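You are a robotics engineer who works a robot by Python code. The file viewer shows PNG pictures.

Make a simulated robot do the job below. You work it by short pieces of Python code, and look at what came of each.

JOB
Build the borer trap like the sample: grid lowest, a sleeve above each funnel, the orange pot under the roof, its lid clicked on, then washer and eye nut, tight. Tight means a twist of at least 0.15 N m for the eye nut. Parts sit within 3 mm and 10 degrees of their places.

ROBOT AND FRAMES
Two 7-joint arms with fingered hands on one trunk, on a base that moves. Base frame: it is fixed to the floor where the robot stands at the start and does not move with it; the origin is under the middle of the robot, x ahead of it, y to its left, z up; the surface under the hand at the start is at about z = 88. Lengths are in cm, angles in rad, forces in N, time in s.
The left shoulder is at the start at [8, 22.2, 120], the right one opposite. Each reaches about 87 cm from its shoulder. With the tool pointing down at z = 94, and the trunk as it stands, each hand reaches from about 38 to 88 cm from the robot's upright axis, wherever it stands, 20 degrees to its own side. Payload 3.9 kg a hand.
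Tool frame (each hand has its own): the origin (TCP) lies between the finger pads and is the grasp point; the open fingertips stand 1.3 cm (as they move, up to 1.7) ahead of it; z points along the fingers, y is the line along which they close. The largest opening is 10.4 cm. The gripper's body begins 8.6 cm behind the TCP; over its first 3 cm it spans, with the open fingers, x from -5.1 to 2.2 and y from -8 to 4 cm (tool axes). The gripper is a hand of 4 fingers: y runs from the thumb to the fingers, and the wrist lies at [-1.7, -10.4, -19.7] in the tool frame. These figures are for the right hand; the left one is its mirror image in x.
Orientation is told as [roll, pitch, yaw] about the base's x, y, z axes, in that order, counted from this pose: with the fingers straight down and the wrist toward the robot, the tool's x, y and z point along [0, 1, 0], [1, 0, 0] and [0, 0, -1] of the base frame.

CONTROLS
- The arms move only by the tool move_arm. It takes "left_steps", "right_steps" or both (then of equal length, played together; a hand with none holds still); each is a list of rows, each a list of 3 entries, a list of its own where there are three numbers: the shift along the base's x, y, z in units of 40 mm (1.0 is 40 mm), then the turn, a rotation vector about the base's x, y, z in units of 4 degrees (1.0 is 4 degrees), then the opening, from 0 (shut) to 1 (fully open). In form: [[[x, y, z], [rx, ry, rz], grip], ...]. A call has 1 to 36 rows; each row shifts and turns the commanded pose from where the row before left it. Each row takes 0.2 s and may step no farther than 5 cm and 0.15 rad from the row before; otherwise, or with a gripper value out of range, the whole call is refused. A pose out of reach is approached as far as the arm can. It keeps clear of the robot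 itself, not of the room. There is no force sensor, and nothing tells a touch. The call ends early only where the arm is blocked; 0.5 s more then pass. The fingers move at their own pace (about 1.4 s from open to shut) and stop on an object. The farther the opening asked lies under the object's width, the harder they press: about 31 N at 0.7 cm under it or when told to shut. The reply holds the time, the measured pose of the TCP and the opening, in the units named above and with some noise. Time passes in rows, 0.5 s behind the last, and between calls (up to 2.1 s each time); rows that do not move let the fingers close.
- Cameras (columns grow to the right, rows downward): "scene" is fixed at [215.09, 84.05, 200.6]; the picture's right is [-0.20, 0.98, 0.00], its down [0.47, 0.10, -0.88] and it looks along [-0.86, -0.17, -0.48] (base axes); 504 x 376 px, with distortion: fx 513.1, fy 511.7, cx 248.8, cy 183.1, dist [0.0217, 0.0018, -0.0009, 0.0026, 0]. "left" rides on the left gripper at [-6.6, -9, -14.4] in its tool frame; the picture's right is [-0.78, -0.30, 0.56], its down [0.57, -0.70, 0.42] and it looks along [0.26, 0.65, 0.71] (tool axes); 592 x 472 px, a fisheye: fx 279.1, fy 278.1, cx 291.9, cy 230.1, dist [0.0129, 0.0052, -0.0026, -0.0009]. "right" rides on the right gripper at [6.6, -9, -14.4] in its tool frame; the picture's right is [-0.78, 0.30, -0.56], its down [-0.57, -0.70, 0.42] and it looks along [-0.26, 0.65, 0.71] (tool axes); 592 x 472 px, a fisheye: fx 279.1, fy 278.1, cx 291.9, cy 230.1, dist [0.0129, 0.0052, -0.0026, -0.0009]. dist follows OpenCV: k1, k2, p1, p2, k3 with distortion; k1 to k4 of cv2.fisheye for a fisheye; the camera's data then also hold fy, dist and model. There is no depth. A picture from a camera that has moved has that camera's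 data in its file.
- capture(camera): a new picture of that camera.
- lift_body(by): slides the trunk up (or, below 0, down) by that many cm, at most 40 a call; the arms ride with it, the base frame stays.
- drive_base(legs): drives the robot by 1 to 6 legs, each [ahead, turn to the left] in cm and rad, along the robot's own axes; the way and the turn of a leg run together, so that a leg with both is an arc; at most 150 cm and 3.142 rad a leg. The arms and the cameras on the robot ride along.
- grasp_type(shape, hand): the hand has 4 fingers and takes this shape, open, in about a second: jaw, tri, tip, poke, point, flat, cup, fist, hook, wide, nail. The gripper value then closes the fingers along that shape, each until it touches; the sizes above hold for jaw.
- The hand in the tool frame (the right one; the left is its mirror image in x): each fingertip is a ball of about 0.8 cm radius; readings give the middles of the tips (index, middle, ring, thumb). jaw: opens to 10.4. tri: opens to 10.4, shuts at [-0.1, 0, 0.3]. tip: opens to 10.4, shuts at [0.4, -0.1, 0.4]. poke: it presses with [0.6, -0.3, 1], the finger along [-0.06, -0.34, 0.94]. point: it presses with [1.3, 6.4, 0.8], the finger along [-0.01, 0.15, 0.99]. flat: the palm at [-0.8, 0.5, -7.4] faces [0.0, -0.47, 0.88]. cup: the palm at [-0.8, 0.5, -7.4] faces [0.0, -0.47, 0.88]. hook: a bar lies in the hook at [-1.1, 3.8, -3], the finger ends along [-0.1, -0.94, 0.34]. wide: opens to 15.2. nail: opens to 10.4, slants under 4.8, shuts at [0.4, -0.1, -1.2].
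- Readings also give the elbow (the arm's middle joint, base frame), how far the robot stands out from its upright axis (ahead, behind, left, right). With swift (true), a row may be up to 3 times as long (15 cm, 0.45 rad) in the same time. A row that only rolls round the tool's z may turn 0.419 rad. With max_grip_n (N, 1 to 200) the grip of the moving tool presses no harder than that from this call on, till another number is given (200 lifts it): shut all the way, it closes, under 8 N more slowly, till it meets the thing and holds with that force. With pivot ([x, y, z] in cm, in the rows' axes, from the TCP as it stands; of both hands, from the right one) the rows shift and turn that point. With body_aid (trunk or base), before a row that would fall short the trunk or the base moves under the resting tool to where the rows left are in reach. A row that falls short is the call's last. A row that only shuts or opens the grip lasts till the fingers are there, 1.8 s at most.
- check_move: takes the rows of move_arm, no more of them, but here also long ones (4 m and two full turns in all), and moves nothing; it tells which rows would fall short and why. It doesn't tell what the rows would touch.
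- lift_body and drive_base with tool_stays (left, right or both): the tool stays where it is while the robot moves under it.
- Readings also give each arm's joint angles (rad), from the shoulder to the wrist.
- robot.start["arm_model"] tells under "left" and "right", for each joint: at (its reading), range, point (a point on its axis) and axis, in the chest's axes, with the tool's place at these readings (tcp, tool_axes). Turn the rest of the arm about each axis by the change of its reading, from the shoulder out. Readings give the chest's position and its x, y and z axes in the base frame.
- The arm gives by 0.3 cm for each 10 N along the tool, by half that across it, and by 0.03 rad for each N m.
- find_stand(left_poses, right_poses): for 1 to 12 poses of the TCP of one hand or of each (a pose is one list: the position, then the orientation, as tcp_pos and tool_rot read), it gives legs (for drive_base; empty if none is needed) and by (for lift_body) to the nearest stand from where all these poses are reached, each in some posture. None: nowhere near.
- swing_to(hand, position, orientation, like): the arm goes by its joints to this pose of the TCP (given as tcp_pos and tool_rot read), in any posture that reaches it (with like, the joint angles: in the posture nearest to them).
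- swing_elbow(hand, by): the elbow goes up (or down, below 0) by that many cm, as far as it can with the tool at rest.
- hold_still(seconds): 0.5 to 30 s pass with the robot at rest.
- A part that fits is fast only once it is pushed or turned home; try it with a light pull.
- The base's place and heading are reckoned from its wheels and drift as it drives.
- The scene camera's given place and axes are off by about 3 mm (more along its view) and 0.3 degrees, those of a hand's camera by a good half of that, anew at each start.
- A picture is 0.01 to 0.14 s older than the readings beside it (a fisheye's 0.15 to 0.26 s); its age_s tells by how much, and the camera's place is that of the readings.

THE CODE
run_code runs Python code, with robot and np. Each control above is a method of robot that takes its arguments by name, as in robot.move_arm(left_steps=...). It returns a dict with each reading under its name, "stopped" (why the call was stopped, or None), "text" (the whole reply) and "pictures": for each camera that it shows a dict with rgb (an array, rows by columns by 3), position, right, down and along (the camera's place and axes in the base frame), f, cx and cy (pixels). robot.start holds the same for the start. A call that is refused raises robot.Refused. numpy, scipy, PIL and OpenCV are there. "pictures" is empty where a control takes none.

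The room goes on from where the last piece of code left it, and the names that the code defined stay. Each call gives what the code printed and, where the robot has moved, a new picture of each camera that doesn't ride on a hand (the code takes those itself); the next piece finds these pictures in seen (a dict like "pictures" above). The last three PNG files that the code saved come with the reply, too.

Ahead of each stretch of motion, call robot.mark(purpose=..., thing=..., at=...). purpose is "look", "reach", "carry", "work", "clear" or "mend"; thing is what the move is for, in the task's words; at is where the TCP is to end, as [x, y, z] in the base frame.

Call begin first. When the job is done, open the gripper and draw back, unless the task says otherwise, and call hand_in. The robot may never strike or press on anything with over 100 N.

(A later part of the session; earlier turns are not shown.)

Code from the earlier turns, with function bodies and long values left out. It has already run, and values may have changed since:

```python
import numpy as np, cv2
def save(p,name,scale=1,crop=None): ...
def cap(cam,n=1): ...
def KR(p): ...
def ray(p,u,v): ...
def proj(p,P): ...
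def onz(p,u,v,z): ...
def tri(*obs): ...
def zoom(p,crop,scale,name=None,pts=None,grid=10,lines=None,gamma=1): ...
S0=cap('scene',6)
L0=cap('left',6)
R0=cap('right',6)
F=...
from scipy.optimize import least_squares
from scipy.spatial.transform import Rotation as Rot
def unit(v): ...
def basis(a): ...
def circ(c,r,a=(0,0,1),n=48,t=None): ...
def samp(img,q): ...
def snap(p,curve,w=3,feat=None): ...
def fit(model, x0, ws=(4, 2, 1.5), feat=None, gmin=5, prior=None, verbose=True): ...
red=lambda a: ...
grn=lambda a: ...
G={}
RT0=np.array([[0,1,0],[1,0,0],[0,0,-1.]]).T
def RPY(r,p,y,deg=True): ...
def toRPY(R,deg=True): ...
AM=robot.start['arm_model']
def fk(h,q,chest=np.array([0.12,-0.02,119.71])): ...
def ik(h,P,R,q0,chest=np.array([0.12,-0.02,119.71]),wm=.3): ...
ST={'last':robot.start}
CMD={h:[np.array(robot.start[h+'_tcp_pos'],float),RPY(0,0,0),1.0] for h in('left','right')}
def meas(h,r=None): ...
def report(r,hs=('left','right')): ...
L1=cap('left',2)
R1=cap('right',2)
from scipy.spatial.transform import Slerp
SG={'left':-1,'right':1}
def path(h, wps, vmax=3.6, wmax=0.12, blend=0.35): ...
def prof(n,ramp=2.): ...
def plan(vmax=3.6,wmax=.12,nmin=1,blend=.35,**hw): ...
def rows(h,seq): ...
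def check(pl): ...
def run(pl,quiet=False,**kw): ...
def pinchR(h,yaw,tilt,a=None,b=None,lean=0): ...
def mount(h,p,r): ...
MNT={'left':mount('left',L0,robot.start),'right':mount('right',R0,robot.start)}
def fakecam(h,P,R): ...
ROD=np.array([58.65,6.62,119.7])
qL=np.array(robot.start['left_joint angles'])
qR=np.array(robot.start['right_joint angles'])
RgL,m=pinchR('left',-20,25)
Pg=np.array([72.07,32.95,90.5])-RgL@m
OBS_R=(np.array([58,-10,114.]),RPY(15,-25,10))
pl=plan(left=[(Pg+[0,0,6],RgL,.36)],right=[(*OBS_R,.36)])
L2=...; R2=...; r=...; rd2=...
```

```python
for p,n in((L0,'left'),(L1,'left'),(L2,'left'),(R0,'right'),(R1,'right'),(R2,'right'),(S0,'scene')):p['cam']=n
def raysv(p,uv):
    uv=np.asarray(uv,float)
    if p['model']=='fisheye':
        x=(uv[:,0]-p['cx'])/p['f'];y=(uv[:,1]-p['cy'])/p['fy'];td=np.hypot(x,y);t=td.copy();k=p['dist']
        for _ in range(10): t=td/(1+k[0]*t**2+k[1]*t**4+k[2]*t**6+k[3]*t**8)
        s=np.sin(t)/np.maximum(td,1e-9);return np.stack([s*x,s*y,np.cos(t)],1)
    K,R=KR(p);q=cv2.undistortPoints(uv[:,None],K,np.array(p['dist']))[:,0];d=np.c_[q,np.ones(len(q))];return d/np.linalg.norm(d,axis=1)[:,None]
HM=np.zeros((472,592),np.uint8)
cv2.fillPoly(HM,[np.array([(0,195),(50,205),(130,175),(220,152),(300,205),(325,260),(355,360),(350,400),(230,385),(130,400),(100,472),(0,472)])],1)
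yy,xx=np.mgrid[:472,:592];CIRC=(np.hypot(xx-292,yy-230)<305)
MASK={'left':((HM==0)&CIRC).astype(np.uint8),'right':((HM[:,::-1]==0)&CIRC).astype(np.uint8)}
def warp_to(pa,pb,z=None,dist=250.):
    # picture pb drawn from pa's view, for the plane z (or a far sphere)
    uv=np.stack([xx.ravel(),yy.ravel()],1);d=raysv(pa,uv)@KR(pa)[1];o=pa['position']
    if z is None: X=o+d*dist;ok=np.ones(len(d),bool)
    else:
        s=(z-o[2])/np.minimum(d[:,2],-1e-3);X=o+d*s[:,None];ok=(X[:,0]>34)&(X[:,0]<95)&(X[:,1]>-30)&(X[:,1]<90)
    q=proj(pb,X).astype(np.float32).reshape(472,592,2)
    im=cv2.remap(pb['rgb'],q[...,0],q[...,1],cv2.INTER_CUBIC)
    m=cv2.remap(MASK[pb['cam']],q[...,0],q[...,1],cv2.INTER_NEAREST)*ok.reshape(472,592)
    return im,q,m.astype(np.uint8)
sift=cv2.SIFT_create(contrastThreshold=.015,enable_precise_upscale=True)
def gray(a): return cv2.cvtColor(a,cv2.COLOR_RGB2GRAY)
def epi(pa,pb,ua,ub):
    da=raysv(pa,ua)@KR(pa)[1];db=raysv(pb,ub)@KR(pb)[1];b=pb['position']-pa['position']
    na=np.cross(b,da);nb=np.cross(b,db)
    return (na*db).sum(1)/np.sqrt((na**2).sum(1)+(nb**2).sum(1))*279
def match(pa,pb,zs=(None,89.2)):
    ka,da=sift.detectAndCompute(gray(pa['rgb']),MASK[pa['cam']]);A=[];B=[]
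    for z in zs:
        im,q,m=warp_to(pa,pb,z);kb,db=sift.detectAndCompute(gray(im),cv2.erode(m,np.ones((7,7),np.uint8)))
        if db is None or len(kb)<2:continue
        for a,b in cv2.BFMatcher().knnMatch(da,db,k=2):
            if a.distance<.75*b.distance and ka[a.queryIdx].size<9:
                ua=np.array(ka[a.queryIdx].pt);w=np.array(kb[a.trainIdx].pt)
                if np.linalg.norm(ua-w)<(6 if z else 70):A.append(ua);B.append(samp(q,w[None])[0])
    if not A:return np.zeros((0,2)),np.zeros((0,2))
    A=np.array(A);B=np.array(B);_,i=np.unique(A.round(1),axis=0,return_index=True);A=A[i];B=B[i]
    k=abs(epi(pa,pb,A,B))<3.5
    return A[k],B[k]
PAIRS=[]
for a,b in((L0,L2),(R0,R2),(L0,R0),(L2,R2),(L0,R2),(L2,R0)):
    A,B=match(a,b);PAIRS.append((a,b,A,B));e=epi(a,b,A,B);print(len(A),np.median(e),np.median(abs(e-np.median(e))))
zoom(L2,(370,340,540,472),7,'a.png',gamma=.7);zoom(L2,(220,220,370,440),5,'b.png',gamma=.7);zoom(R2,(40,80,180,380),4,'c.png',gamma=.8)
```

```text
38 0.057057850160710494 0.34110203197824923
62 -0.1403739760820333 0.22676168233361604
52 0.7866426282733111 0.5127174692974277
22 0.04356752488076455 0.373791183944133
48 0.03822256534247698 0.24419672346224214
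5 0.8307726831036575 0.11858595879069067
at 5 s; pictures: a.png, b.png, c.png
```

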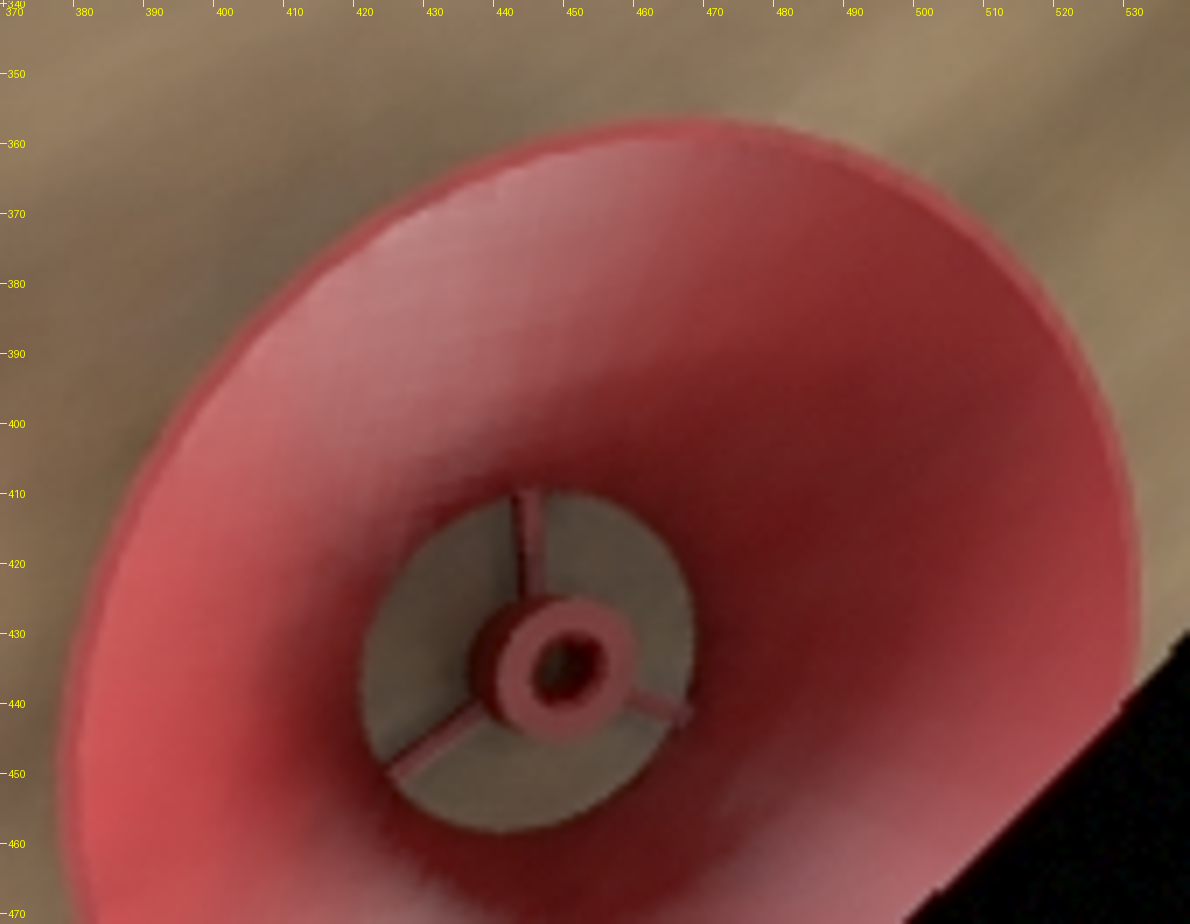

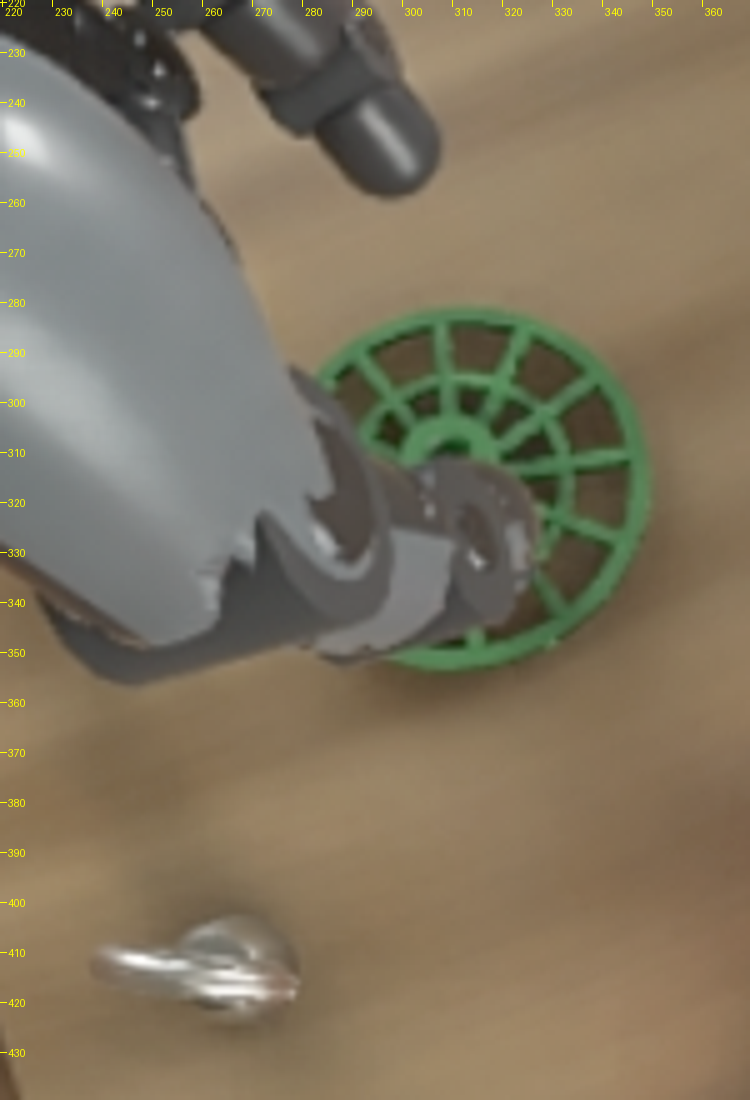

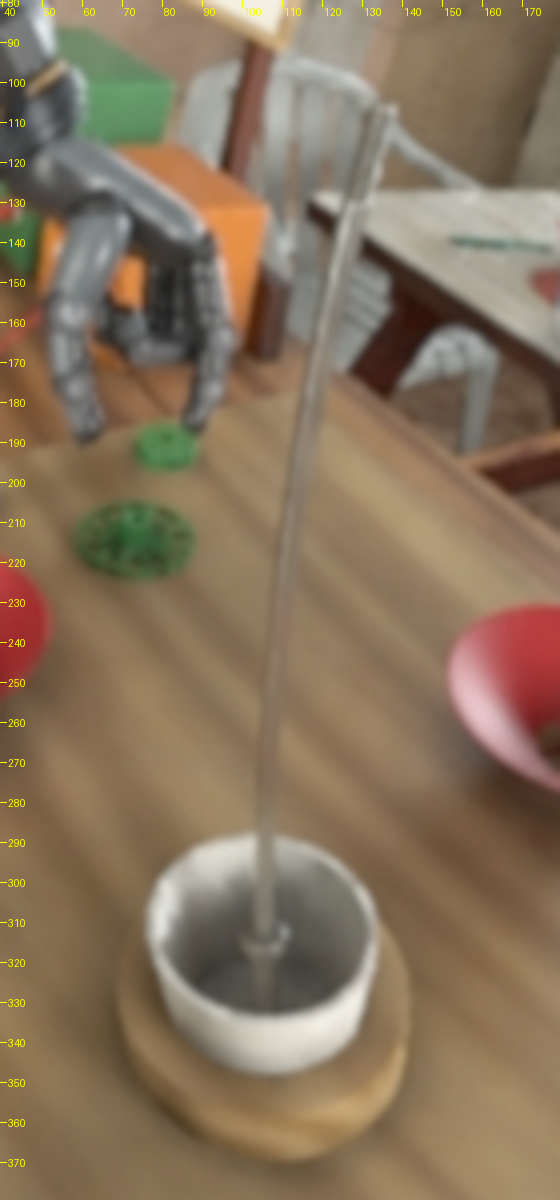

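```python
CAL={'left':np.zeros(6),'right':np.zeros(6),'scene':np.zeros(6)}
def C(p,cal=None):
    c=(cal or CAL)[p['cam']];K,R=KR(p);q=dict(p)
    q['position']=p['position']+R.T@c[:3];R2=Rot.from_rotvec(np.radians(c[3:])).as_matrix()@R
    q['right'],q['down'],q['along']=R2;return q
_cap=cap
def cap(cam,n=3):
    p=_cap(cam,n);p['cam']=cam;p['rd']=ST['last'];return p
redl=lambda a:(a[...,0]-1.35*a[...,1])*1.5
grnl=lambda a:(a[...,1]-a[...,0])*1.5
full=np.linspace(0,2*np.pi,61)[:-1]
def visible(p,curve):
    q=proj(p,curve).round().astype(int);ok=(q[:,0]>4)&(q[:,0]<p['rgb'].shape[1]-5)&(q[:,1]>4)&(q[:,1]<p['rgb'].shape[0]-5)
    if p['cam']!='scene':
        ok[ok]=MASK[p['cam']][q[ok,1],q[ok,0]]>0
    return ok
CIR={'med':[G['med'].copy(),redl,[L0,R0,L2,R2]],'large':[G['large'].copy(),redl,[L0,R0,L2,R2,S0]],'small':[G['small'].copy(),redl,[L0,S0]],
'roof':[G['roof'].copy(),redl,[L0,R0,R2,S0]],'grid':[np.array([72.07,32.97,89.5,3.3]),grnl,[L0,R0,L2,R2,S0]]}
PTS={k:[tri(*o)[0],list(o)] for k,o in F.items() if k not in('peg','pot')}
PTS['med'][1].append((L2,450.6,434.8))
def BA(ws=(3,1.5,1.2),show=True):
    cams=list(CAL);ck=list(CIR);pk=list(PTS)
    def unpack(x):
        cal={c:x[6*i:6*i+6] for i,c in enumerate(cams)};o=18
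        cs={k:x[o+4*i:o+4*i+4] for i,k in enumerate(ck)};o+=4*len(ck)
        ps={k:x[o+3*i:o+3*i+3] for i,k in enumerate(pk)};return cal,cs,ps
    x=np.concatenate([CAL[c] for c in cams]+[CIR[k][0] for k in ck]+[PTS[k][0] for k in pk])
    for w in ws:
        cal,cs,ps=unpack(x);E=[]
        for k in ck:
            for p in CIR[k][2]:
                cv=circ(cs[k][:3],cs[k][3],t=full);pc=C(p,cal);e,N,g=snap(pc,cv,w,CIR[k][1]);ok=(g>5)&visible(pc,cv)
                E.append((k,p,e,N,ok))
        def parts(x):
            cal,cs,ps=unpack(x);memo={}
            def cc(p):
                if id(p) not in memo:memo[id(p)]=C(p,cal)
                return memo[id(p)]
            a=[((proj(cc(p),circ(cs[k][:3],cs[k][3],t=full))-e)*N).sum(1)[ok] for k,p,e,N,ok in E]
            b=[epi(cc(pa),cc(pb),A,B) for pa,pb,A,B in PAIRS if len(A)]
            c=[proj(cc(p),ps[k])-[u,v] for k in pk for p,u,v in PTS[k][1]]
            d=[cal[n]/np.array([.2,.2,.2,.2,.2,.2] if n!='scene' else [.3,.3,.6,.3,.3,.3]) for n in cams]
            return a,b,c,d
        def res(x):
            a,b,c,d=parts(x);r=np.concatenate([np.concatenate(a)/.3,np.concatenate(b)/.25,np.concatenate(c)/.35])
            r=np.sign(r)*np.sqrt(2.25*np.log1p(r*r/2.25));na=sum(map(len,a));r[:na]*=.6
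            return np.r_[r,np.concatenate(d)]
        r=least_squares(res,x,max_nfev=15);x=r.x
    cal,cs,ps=unpack(x);CAL.update(cal)
    for k in ck:CIR[k][0]=cs[k]
    for k in pk:PTS[k][0]=ps[k]
    sd=np.sqrt(np.diag(np.linalg.inv(r.jac.T@r.jac)))
    a,b,c,d=parts(x)
    for i,n in enumerate(cams):print(n,CAL[n],'sd',sd[6*i:6*i+6])
    print('circ',[(k,p['cam'][0],round(float(np.median(v)),2),round(float(np.median(abs(v))),2)) for (k,p,e,N,ok),v in zip(E,a) if len(v)])
    print('epi',[round(float(np.median(abs(v))),2) for v in b]);print('pts',np.round(np.median(np.abs(c)),2))
    if show:
        for k in ck:print(k,cs[k])
        for k in pk:print(k,ps[k])
BA()
ls=[circ(v[0][:3],v[0][3]) for v in CIR.values()]
zoom(C(L2),(220,90,592,472),3,'a.png',lines=ls);zoom(C(R2),(0,80,300,472),3,'b.png',lines=ls,pts=[v[0] for v in PTS.values()])
```

```text
left [-0.01 -0.04  0.57  0.02 -0.    0.07] sd [0.07 0.12 0.04 0.03 0.03 0.03]
right [ 0.21 -0.02 -0.19  0.15 -0.03  0.11] sd [0.11 0.05 0.08 0.04 0.04 0.03]
scene [ 0.38  0.   -0.07  0.09  0.08  0.24] sd [0.23 0.25 0.29 0.07 0.07 0.09]
circ [('med', 'l', 0.07, 0.19), ('med', 'r', 0.13, 0.15), ('med', 'l', -0.08, 0.12), ('med', 'r', -0.09, 0.13), ('large', 'l', 0.13, 0.17), ('large', 'r', -0.05, 0.18), ('large', 'l', 0.15, 0.16), ('large', 'r', -0.26, 0.28), ('large', 's', -0.11, 0.17), ('small', 'l', 0.04, 0.11), ('small', 's', -0.18, 0.21), ('roof', 'l', 0.03, 0.05), ('roof', 'r', 0.02, 0.09), ('roof', 'r', -0.03, 0.09), ('roof', 's', -0.07, 0.1), ('grid', 'l', 0.01, 0.13), ('grid', 'r', 0.1, 0.15), ('grid', 'l', -0.19, 0.19), ('grid', 'r', 0.03, 0.23), ('grid', 's', 0.1, 0.27)]
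epi [0.34, 0.23, 0.23, 0.41, 0.27, 0.72]
pts 0.07
med [57.67 28.56 92.75  5.79]
large [80.12  8.22 92.74  6.77]
small [43.12 35.56 92.49  4.79]
roof [ 49.84 -12.86  89.1    7.96]
grid [72.29 33.11 89.26  3.46]
lid [78.44 39.55 90.29]
grid [72.27 33.05 90.45]
med [57.72 28.52 90.33]
washer [46.06 27.47 89.39]
s1 [43.63 17.73 93.45]
s2 [43.29 12.73 93.38]
s3 [42.98  7.74 93.38]
large [80.24  8.1  89.93]
rodtop [ 58.94   6.64 119.22]
collar [58.95  6.68 94.56]
at 5 s; pictures: a.png, b.png
```

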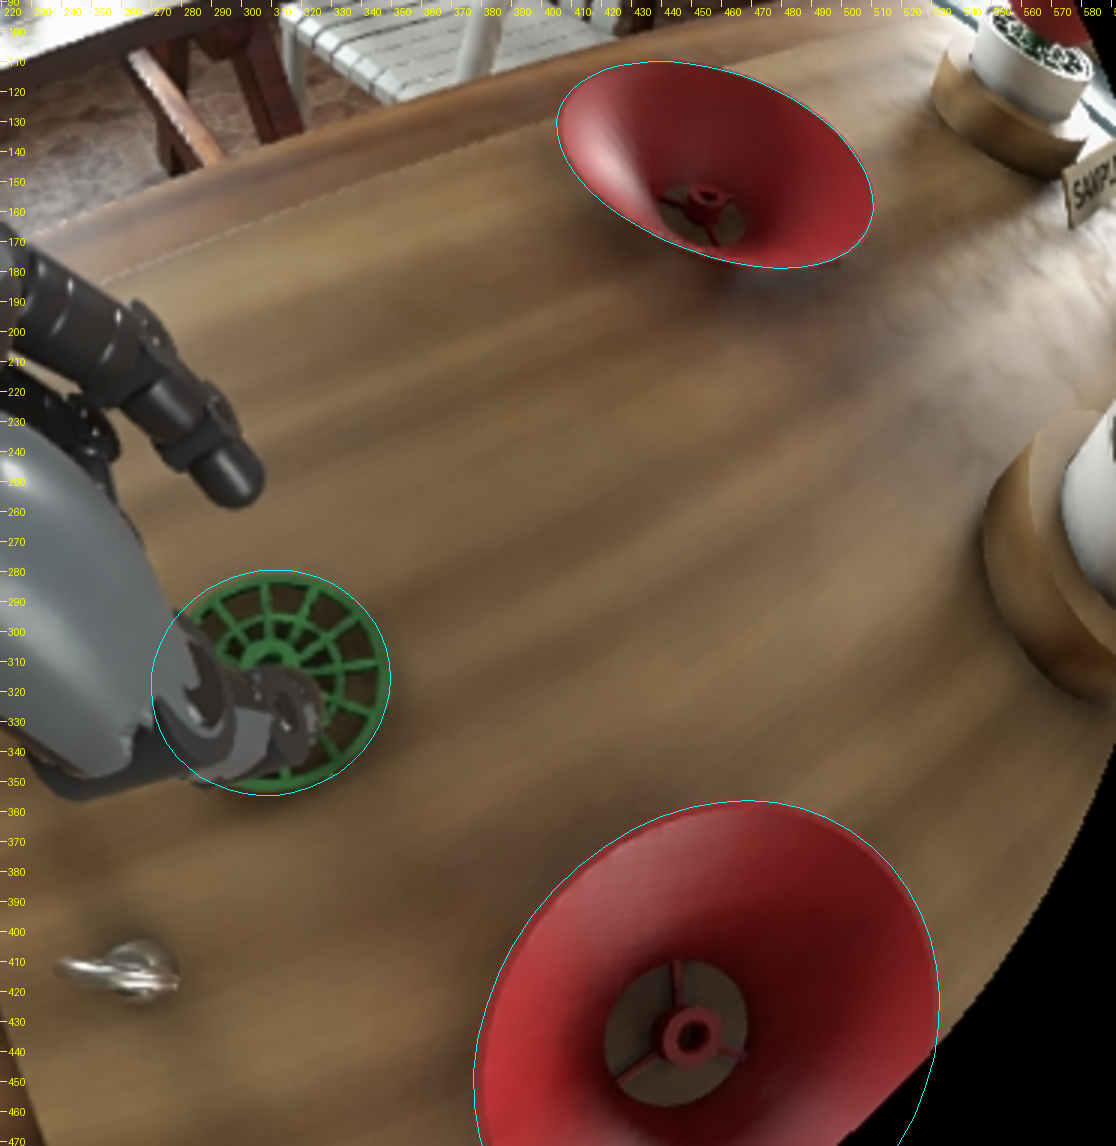

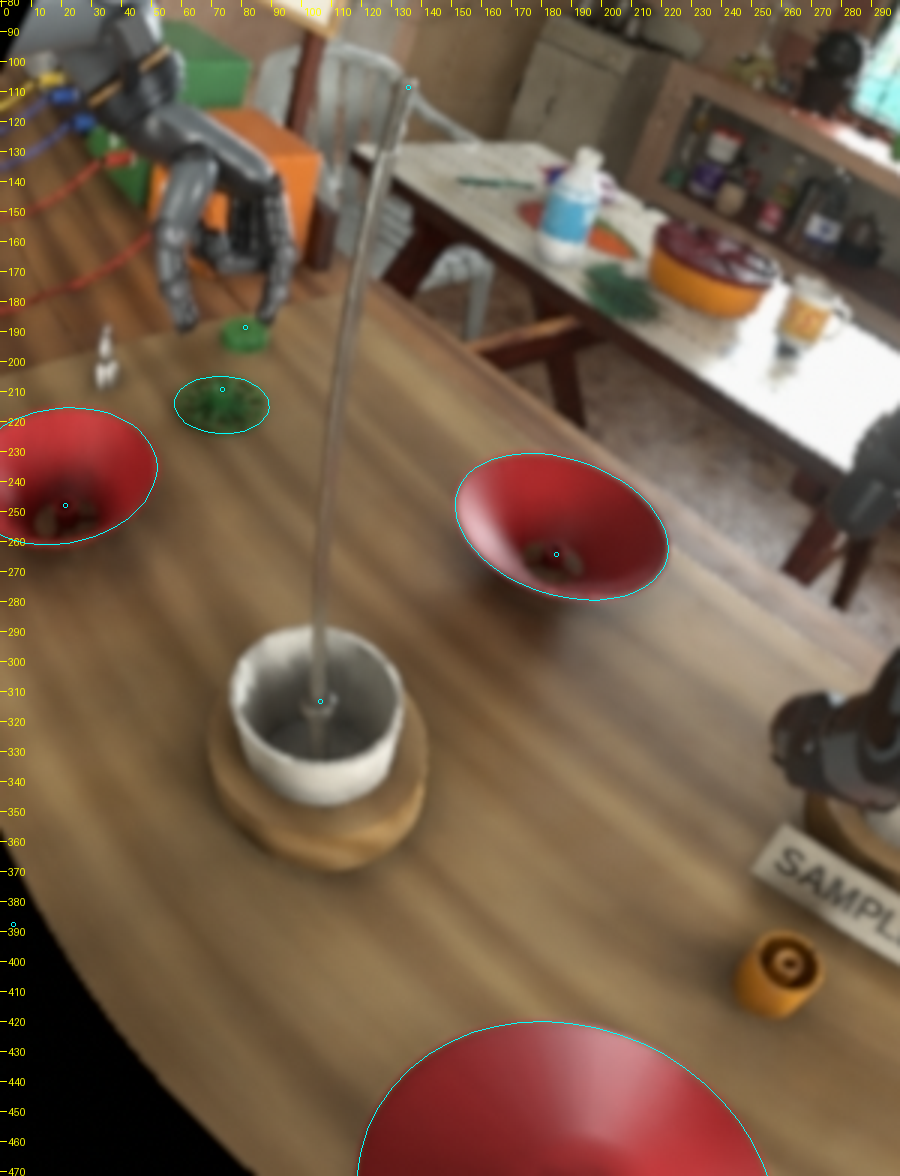

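```python
L2['rd']=rd2;R2['rd']=rd2
def tips(h,r=None):
    r=r or ST['last'];P,R=meas(h,r);return P+np.array(r[h+'_fingertips'])@R.T
def ball(p,c,r=.8,t=None):
    d=c-p['position'];D=np.linalg.norm(d);return circ(c-d*(r/D)**2,r*np.sqrt(1-(r/D)**2),d,t=t)
tl=tips('left');tr=tips('right');print(tl)
g=CIR['grid'][0]
a=zoom(C(L2),(260,220,360,360),8,lines=[ball(C(L2),tl[0]),ball(C(L2),tl[3]),circ([g[0],g[1],90.45],.85),circ([g[0],g[1],89.3],3.4)],gamma=.7);a.save('a.png')
zoom(C(R2),(40,150,110,230),12,'b.png',lines=[ball(C(R2),t) for t in tl]+[circ([g[0],g[1],90.45],.85)],gamma=.7)
zoom(C(R2),(240,210,340,350),8,'c.png',lines=[ball(C(R2),tr[0]),ball(C(R2),tr[3])],gamma=.6)
```

```text
[[ 74.09  32.03  96.29]
 [ 72.34  36.16 100.17]
 [ 72.06  38.26 100.07]
 [ 69.21  33.47  96.38]]
at 5 s; pictures: a.png, b.png, c.png
```

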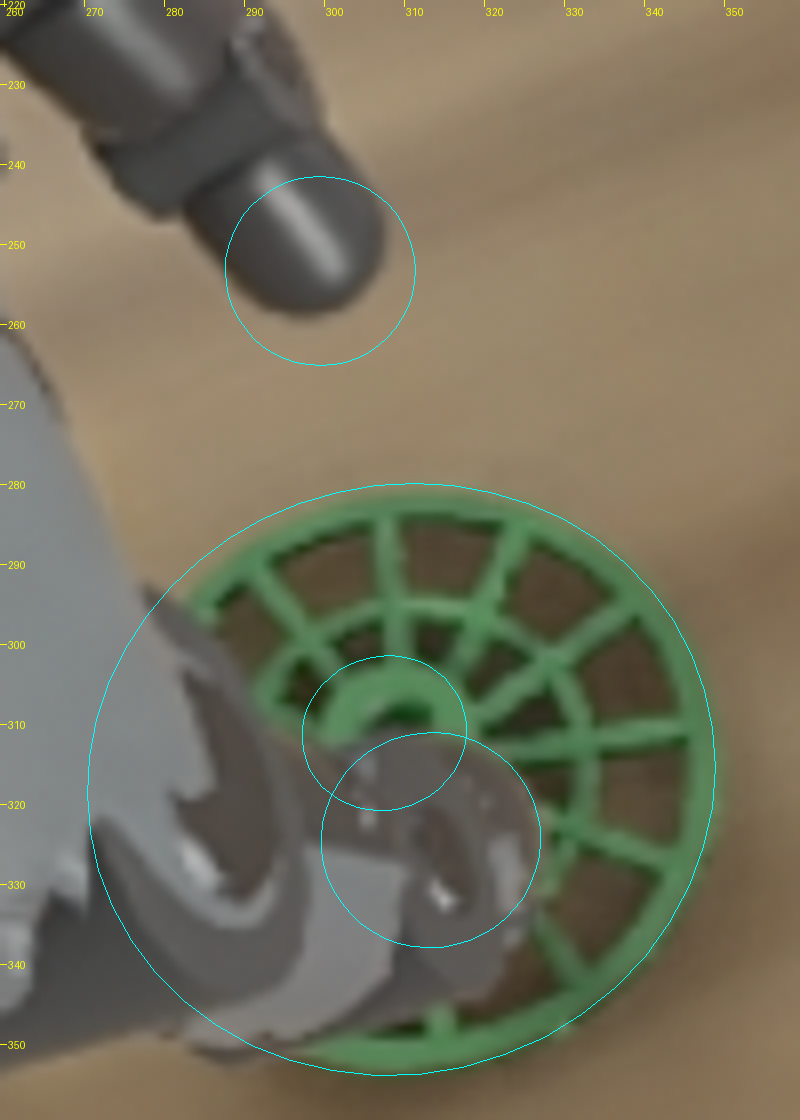

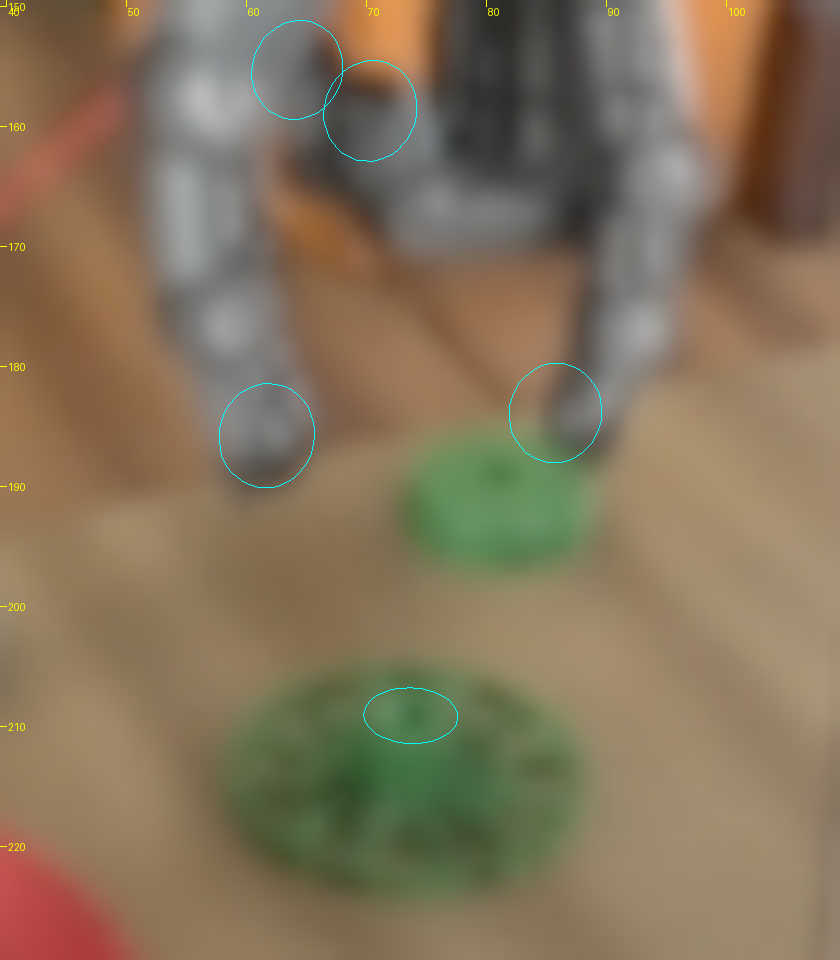

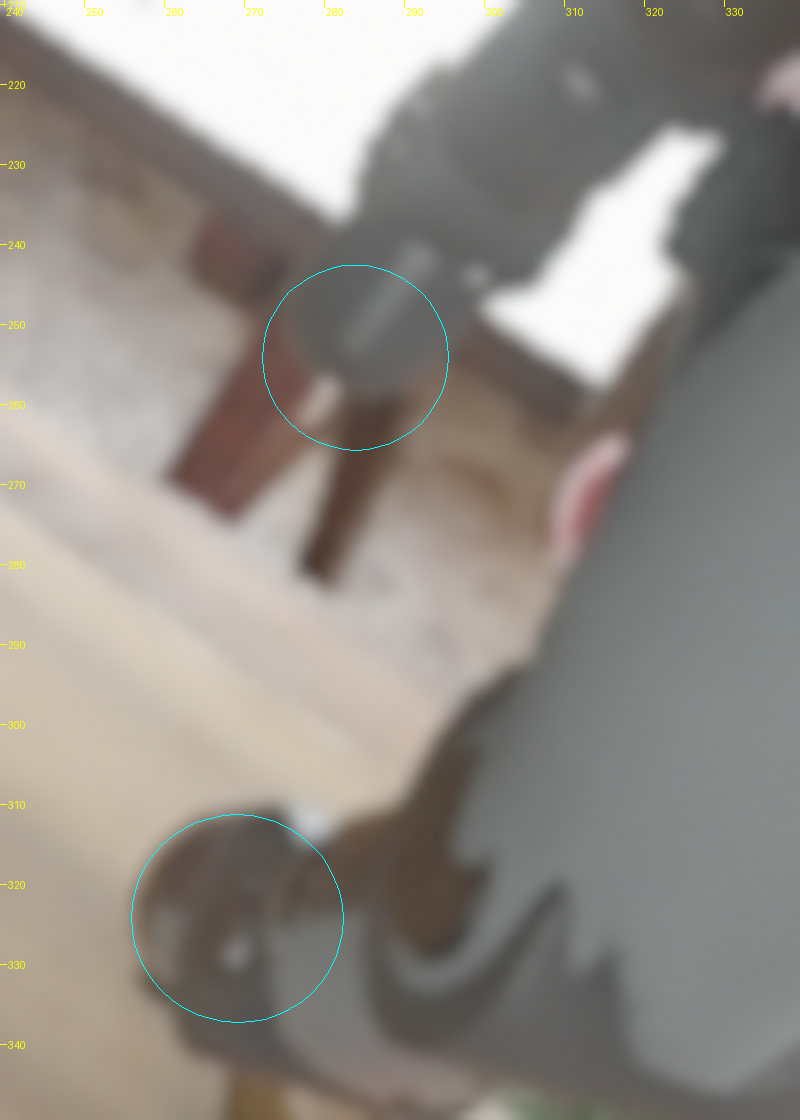

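```python
cL0,cR0,cL2,cR2,cS0=[C(p) for p in(L0,R0,L2,R2,S0)]
m=CIR['med'][0]
x=fit(lambda x:[(p,circ(x[:3],x[3])) for p in(cL0,cL2,cR0)],[m[0],m[1],89,1.95],(3,1.5),redl);print('throat',x)
x=fit(lambda x:[(p,circ([m[0],m[1],x[0]],x[1])) for p in(cL2,)],[89,1.95],(3,1.5),redl);print('throat on axis',x)
x=fit(lambda x:[(cL2,circ([m[0],m[1],x[0]],x[1])),(cL2,circ([m[0],m[1],x[0]],x[2]))],[90.3,.8,.42],(2,1.5),None);print('hub top',x)
x=fit(lambda x:[(cL2,circ([m[0],m[1],x[0]],x[1]))],[92.75,5.58],(1.2,1),None,gmin=2);print('inner rim',x)
x=fit(lambda x:[(cL2,circ([x[0],x[1],89.25],x[2],t=np.linspace(-3.0,.6,40)))],[72.3,33.1,3.35],(1.5,1),grnl);print('grid disc',x)
gx=x
x=fit(lambda x:[(cL2,circ([gx[0],gx[1],x[0]],x[1],t=np.linspace(-1.6,.9,20)))],[90.4,.8],(1.5,1),None,gmin=2);print('grid hub',x)
# cup rim and wooden foot
lum=lambda a:a.mean(2)
x=fit(lambda x:[(p,circ(x[:3],x[3])) for p in(cL0,cR0,cR2)],[58.95,6.65,95.6,3.75],(1.5,1),lambda a:a[...,2]);print('cup rim',x);cup=x
# sample
X,e=tri((cS0,38.7,172.5),(cL0,511,3));print('sample top',X,e)
SM={}
for k,z,r_ in(('small',99.5,4.8),('med',105.5,5.8),('large',111.5,6.8)):
    pass
c0=tri((cL0,520.5,87),(cS0,51.5,227.8),(cL2,565.5,104));print(c0)
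sx=c0[0]
ls=[circ(cup[:3],cup[3])]+[circ([sx[0],sx[1],z],r_) for z,r_ in((95.6,3.75),(99.7,4.8),(105.6,5.8),(111.5,6.8),(115,8))]
zoom(cL0,(460,0,592,230),5,'a.png',lines=ls,gamma=.7);zoom(cS0,(10,150,150,260),8,'b.png',lines=ls,gamma=.7);zoom(cR2,(60,270,160,380),8,'c.png',lines=ls)
```

```text
n 147 med res 0.12
throat [57.7  28.55 89.21  2.01]
   n 49 med res 0.22
throat on axis [89.16  2.  ]
   n 98 med res 0.25
hub top [90.34  0.8   0.42]
   n 25 med res 0.1
inner rim [92.74  5.58]
   n 38 med res 0.06
grid disc [72.23 33.    3.32]
   n 20 med res 0.08
grid hub [90.3   0.83]
   n 113 med res 0.38
cup rim [58.97  6.72 95.44  3.67]
sample top [ 76.32 -17.58 117.74] [0.52, 0.52]
(array([ 76.15, -17.54,  95.07]), [0.22, 0.23, 0.1])
at 5 s; pictures: a.png, b.png, c.png
```

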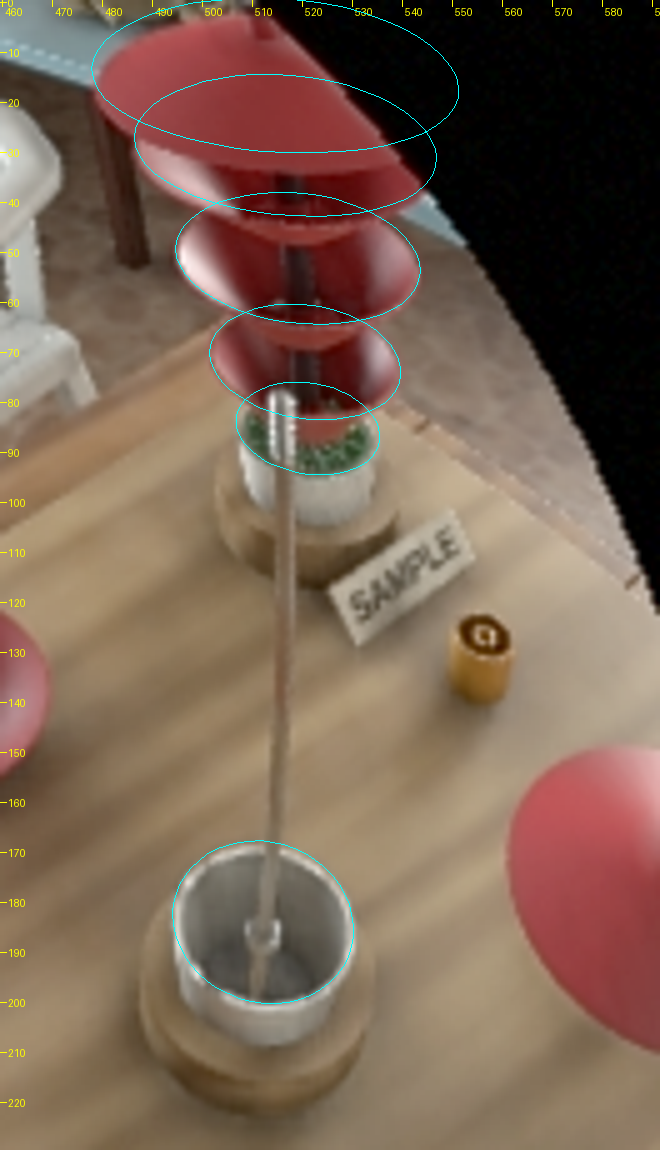

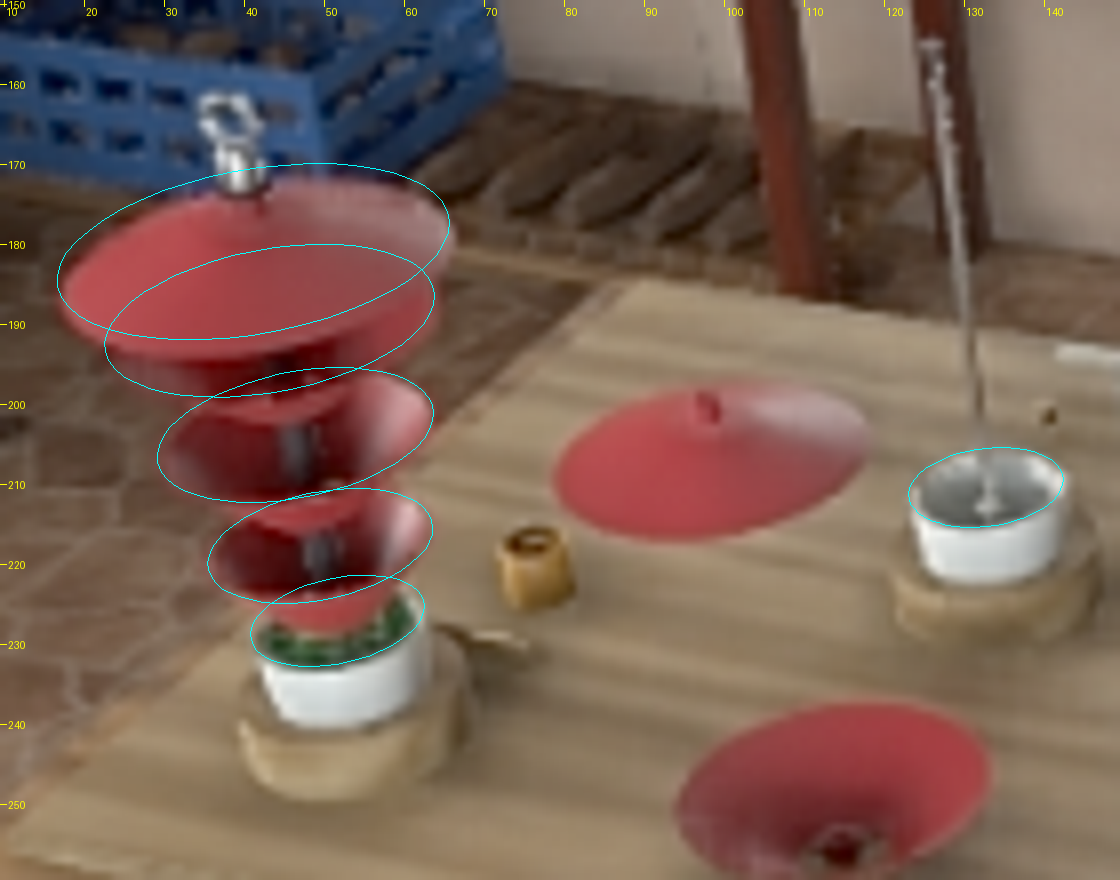

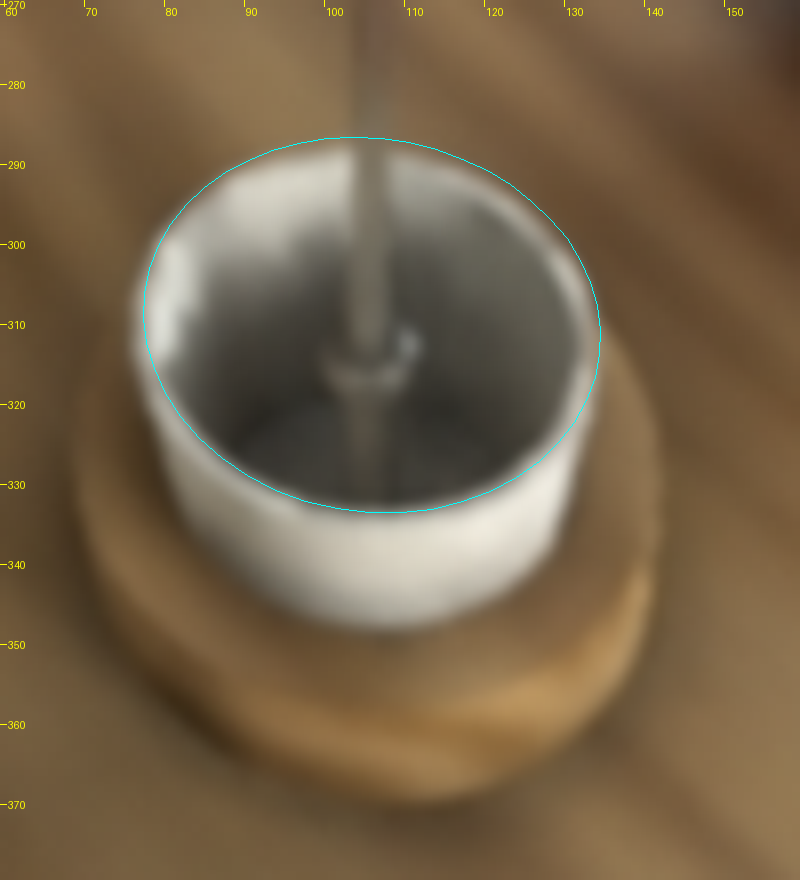

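```python
def aim(h,P,R):
    # command that should give the measured pose (P,R), using the present following error
    Pm,Rm=meas(h);return np.array(P)-(Pm-CMD[h][0]),CMD[h][1]@Rm.T@R
def grip(h,g,n=1,**kw):
    P,R,_=CMD[h];return run({h:[(P,R,g)]*n},**kw)
TA={'left':([-.82,1.42,.42],[-.03,-1.8,.32]),'right':([.82,1.42,.42],[.03,-1.8,.32])}
RgL,m=pinchR('left',-20,25,*TA['left'])
Pg=np.array([72.24,33.02,90.08])-RgL@m
robot.mark(purpose='reach',thing='grid',at=list(Pg))
P,R=aim('left',Pg,RgL)
r=run(plan(vmax=2,left=[(P,R,.29)]))
print(tips('left'),r['left_fingertips'])
L3=cap('left');R3=cap('right')
g=np.array([72.24,33.02]);tl=tips('left')
zoom(C(L3),(240,210,370,360),7,'a.png',lines=[ball(C(L3),tl[0]),ball(C(L3),tl[3]),circ([g[0],g[1],90.3],.8),circ([g[0],g[1],89.3],3.33)],gamma=.7)
zoom(C(R3),(40,170,110,240),12,'b.png',lines=[ball(C(R3),t) for t in tl[[0,3]]]+[circ([g[0],g[1],90.3],.8)],gamma=.7)
```

```text
left t 6.8 pos [72.45 33.68 90.59] rpy [-23.84   3.78  -6.65] w 3.03 err [-0.16 -0.03  0.1 ] [-0.01 -0.07 -0.1 ] q [ 0.83  0.8  -0.45  0.99  1.36 -1.09  0.04]
[[74.51 32.43 90.44]
 [72.77 36.51 94.37]
 [72.48 38.62 94.29]
 [70.07 33.78 90.46]] [[-0.92, 2.2, 0.41], [1.08, -0.26, -4.6], [3.01, -0.78, -5.33], [-0.05, -2.36, 0.33]]
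at 7 s; pictures: scene, a.png, b.png
```

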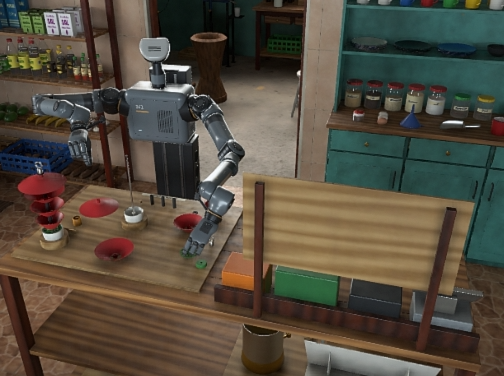

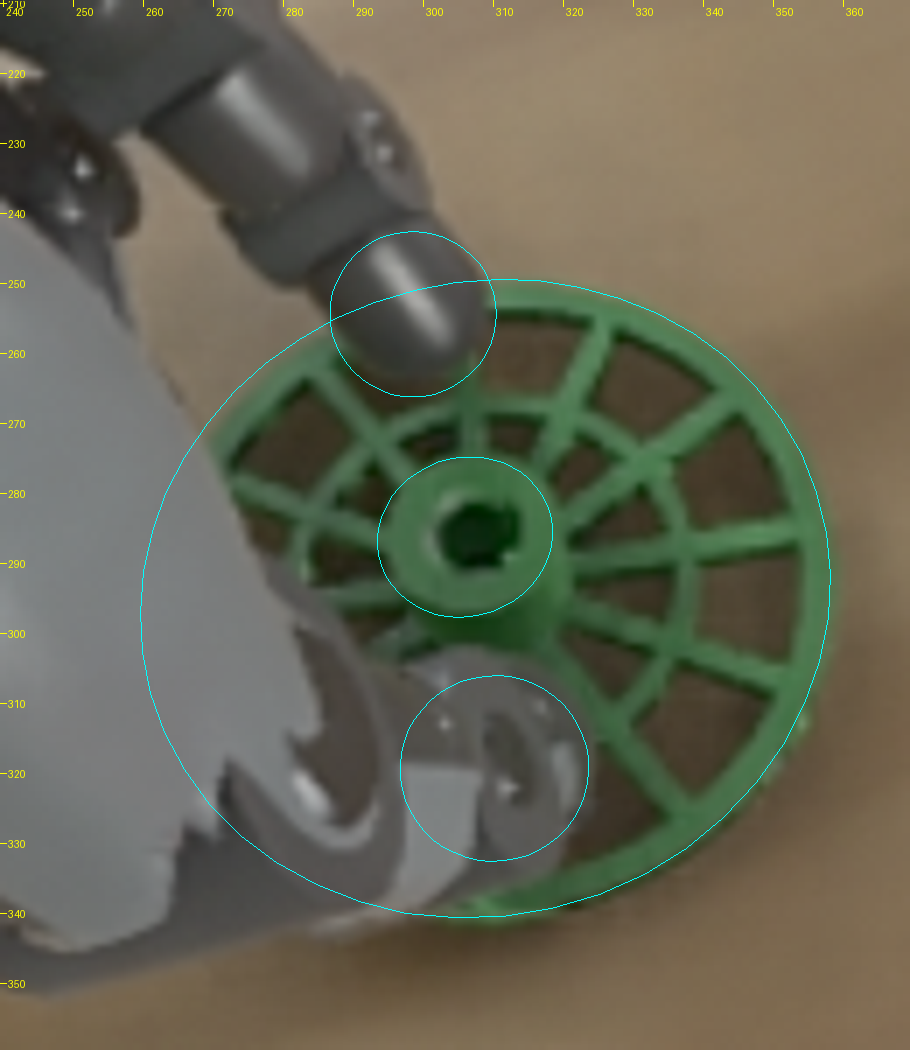

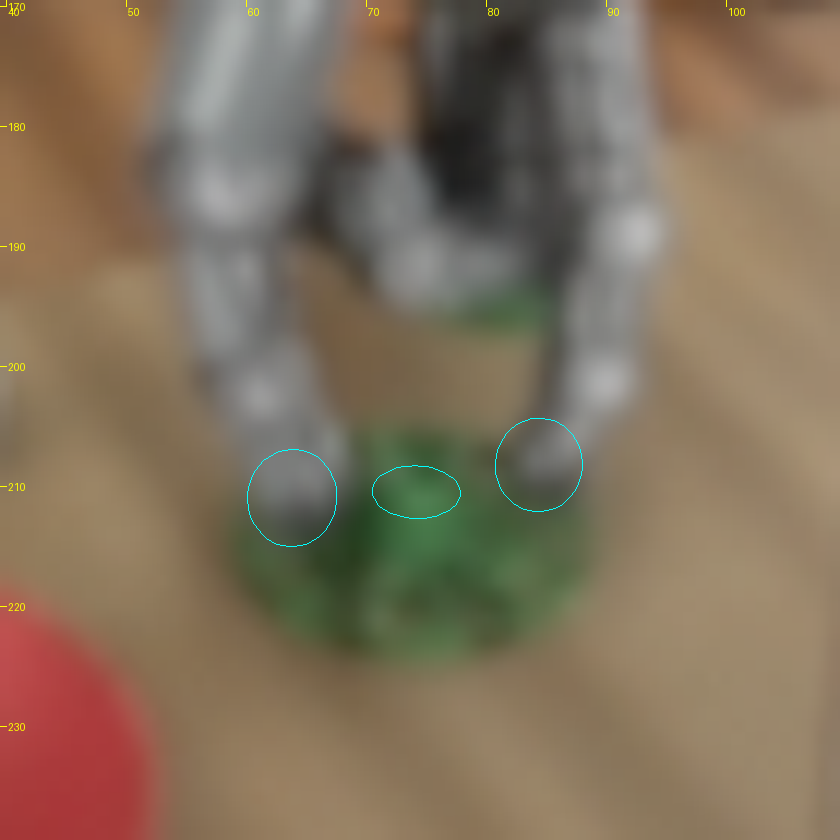

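```python
P,R,g_=CMD['left']
r=run({'left':[(P+[0.03,-0.03,.2],R,.29),(P+[0.03,-0.03,.2],R,0)]},max_grip_n=8)
print(tips('left'),r['left_fingertips'])
L4=cap('left');R4=cap('right');tl=tips('left')
zoom(C(L4),(240,210,370,360),7,'a.png',lines=[ball(C(L4),tl[0]),ball(C(L4),tl[3]),circ([g[0],g[1],90.3],.8),circ([g[0],g[1],89.3],3.33)],gamma=.7)
zoom(C(R4),(40,170,110,240),12,'b.png',lines=[ball(C(R4),t) for t in tl[[0,3]]]+[circ([g[0],g[1],90.3],.8)],gamma=.7)
print(R2['position'],R3['position'],R4['position'])
```

```text
left t 8.7 pos [72.59 33.75 90.71] rpy [-23.84   3.84  -6.65] w 1.06 err [-0.05  0.07  0.02] [-0.   -0.02 -0.1 ] q [ 0.84  0.8  -0.45  0.98  1.36 -1.09  0.04]
[[73.48 32.73 90.64]
 [72.97 36.75 94.89]
 [72.73 38.93 94.9 ]
 [71.22 33.84 90.65]] [[-0.83, 1.0, 0.37], [1.08, -0.25, -5.04], [3.04, -0.74, -5.88], [0.0, -1.36, 0.17]]
[ 43.13  -9.81 124.25] [ 42.98  -9.89 124.4 ] [ 43.21  -9.89 124.35]
at 9 s; pictures: scene, a.png, b.png
```

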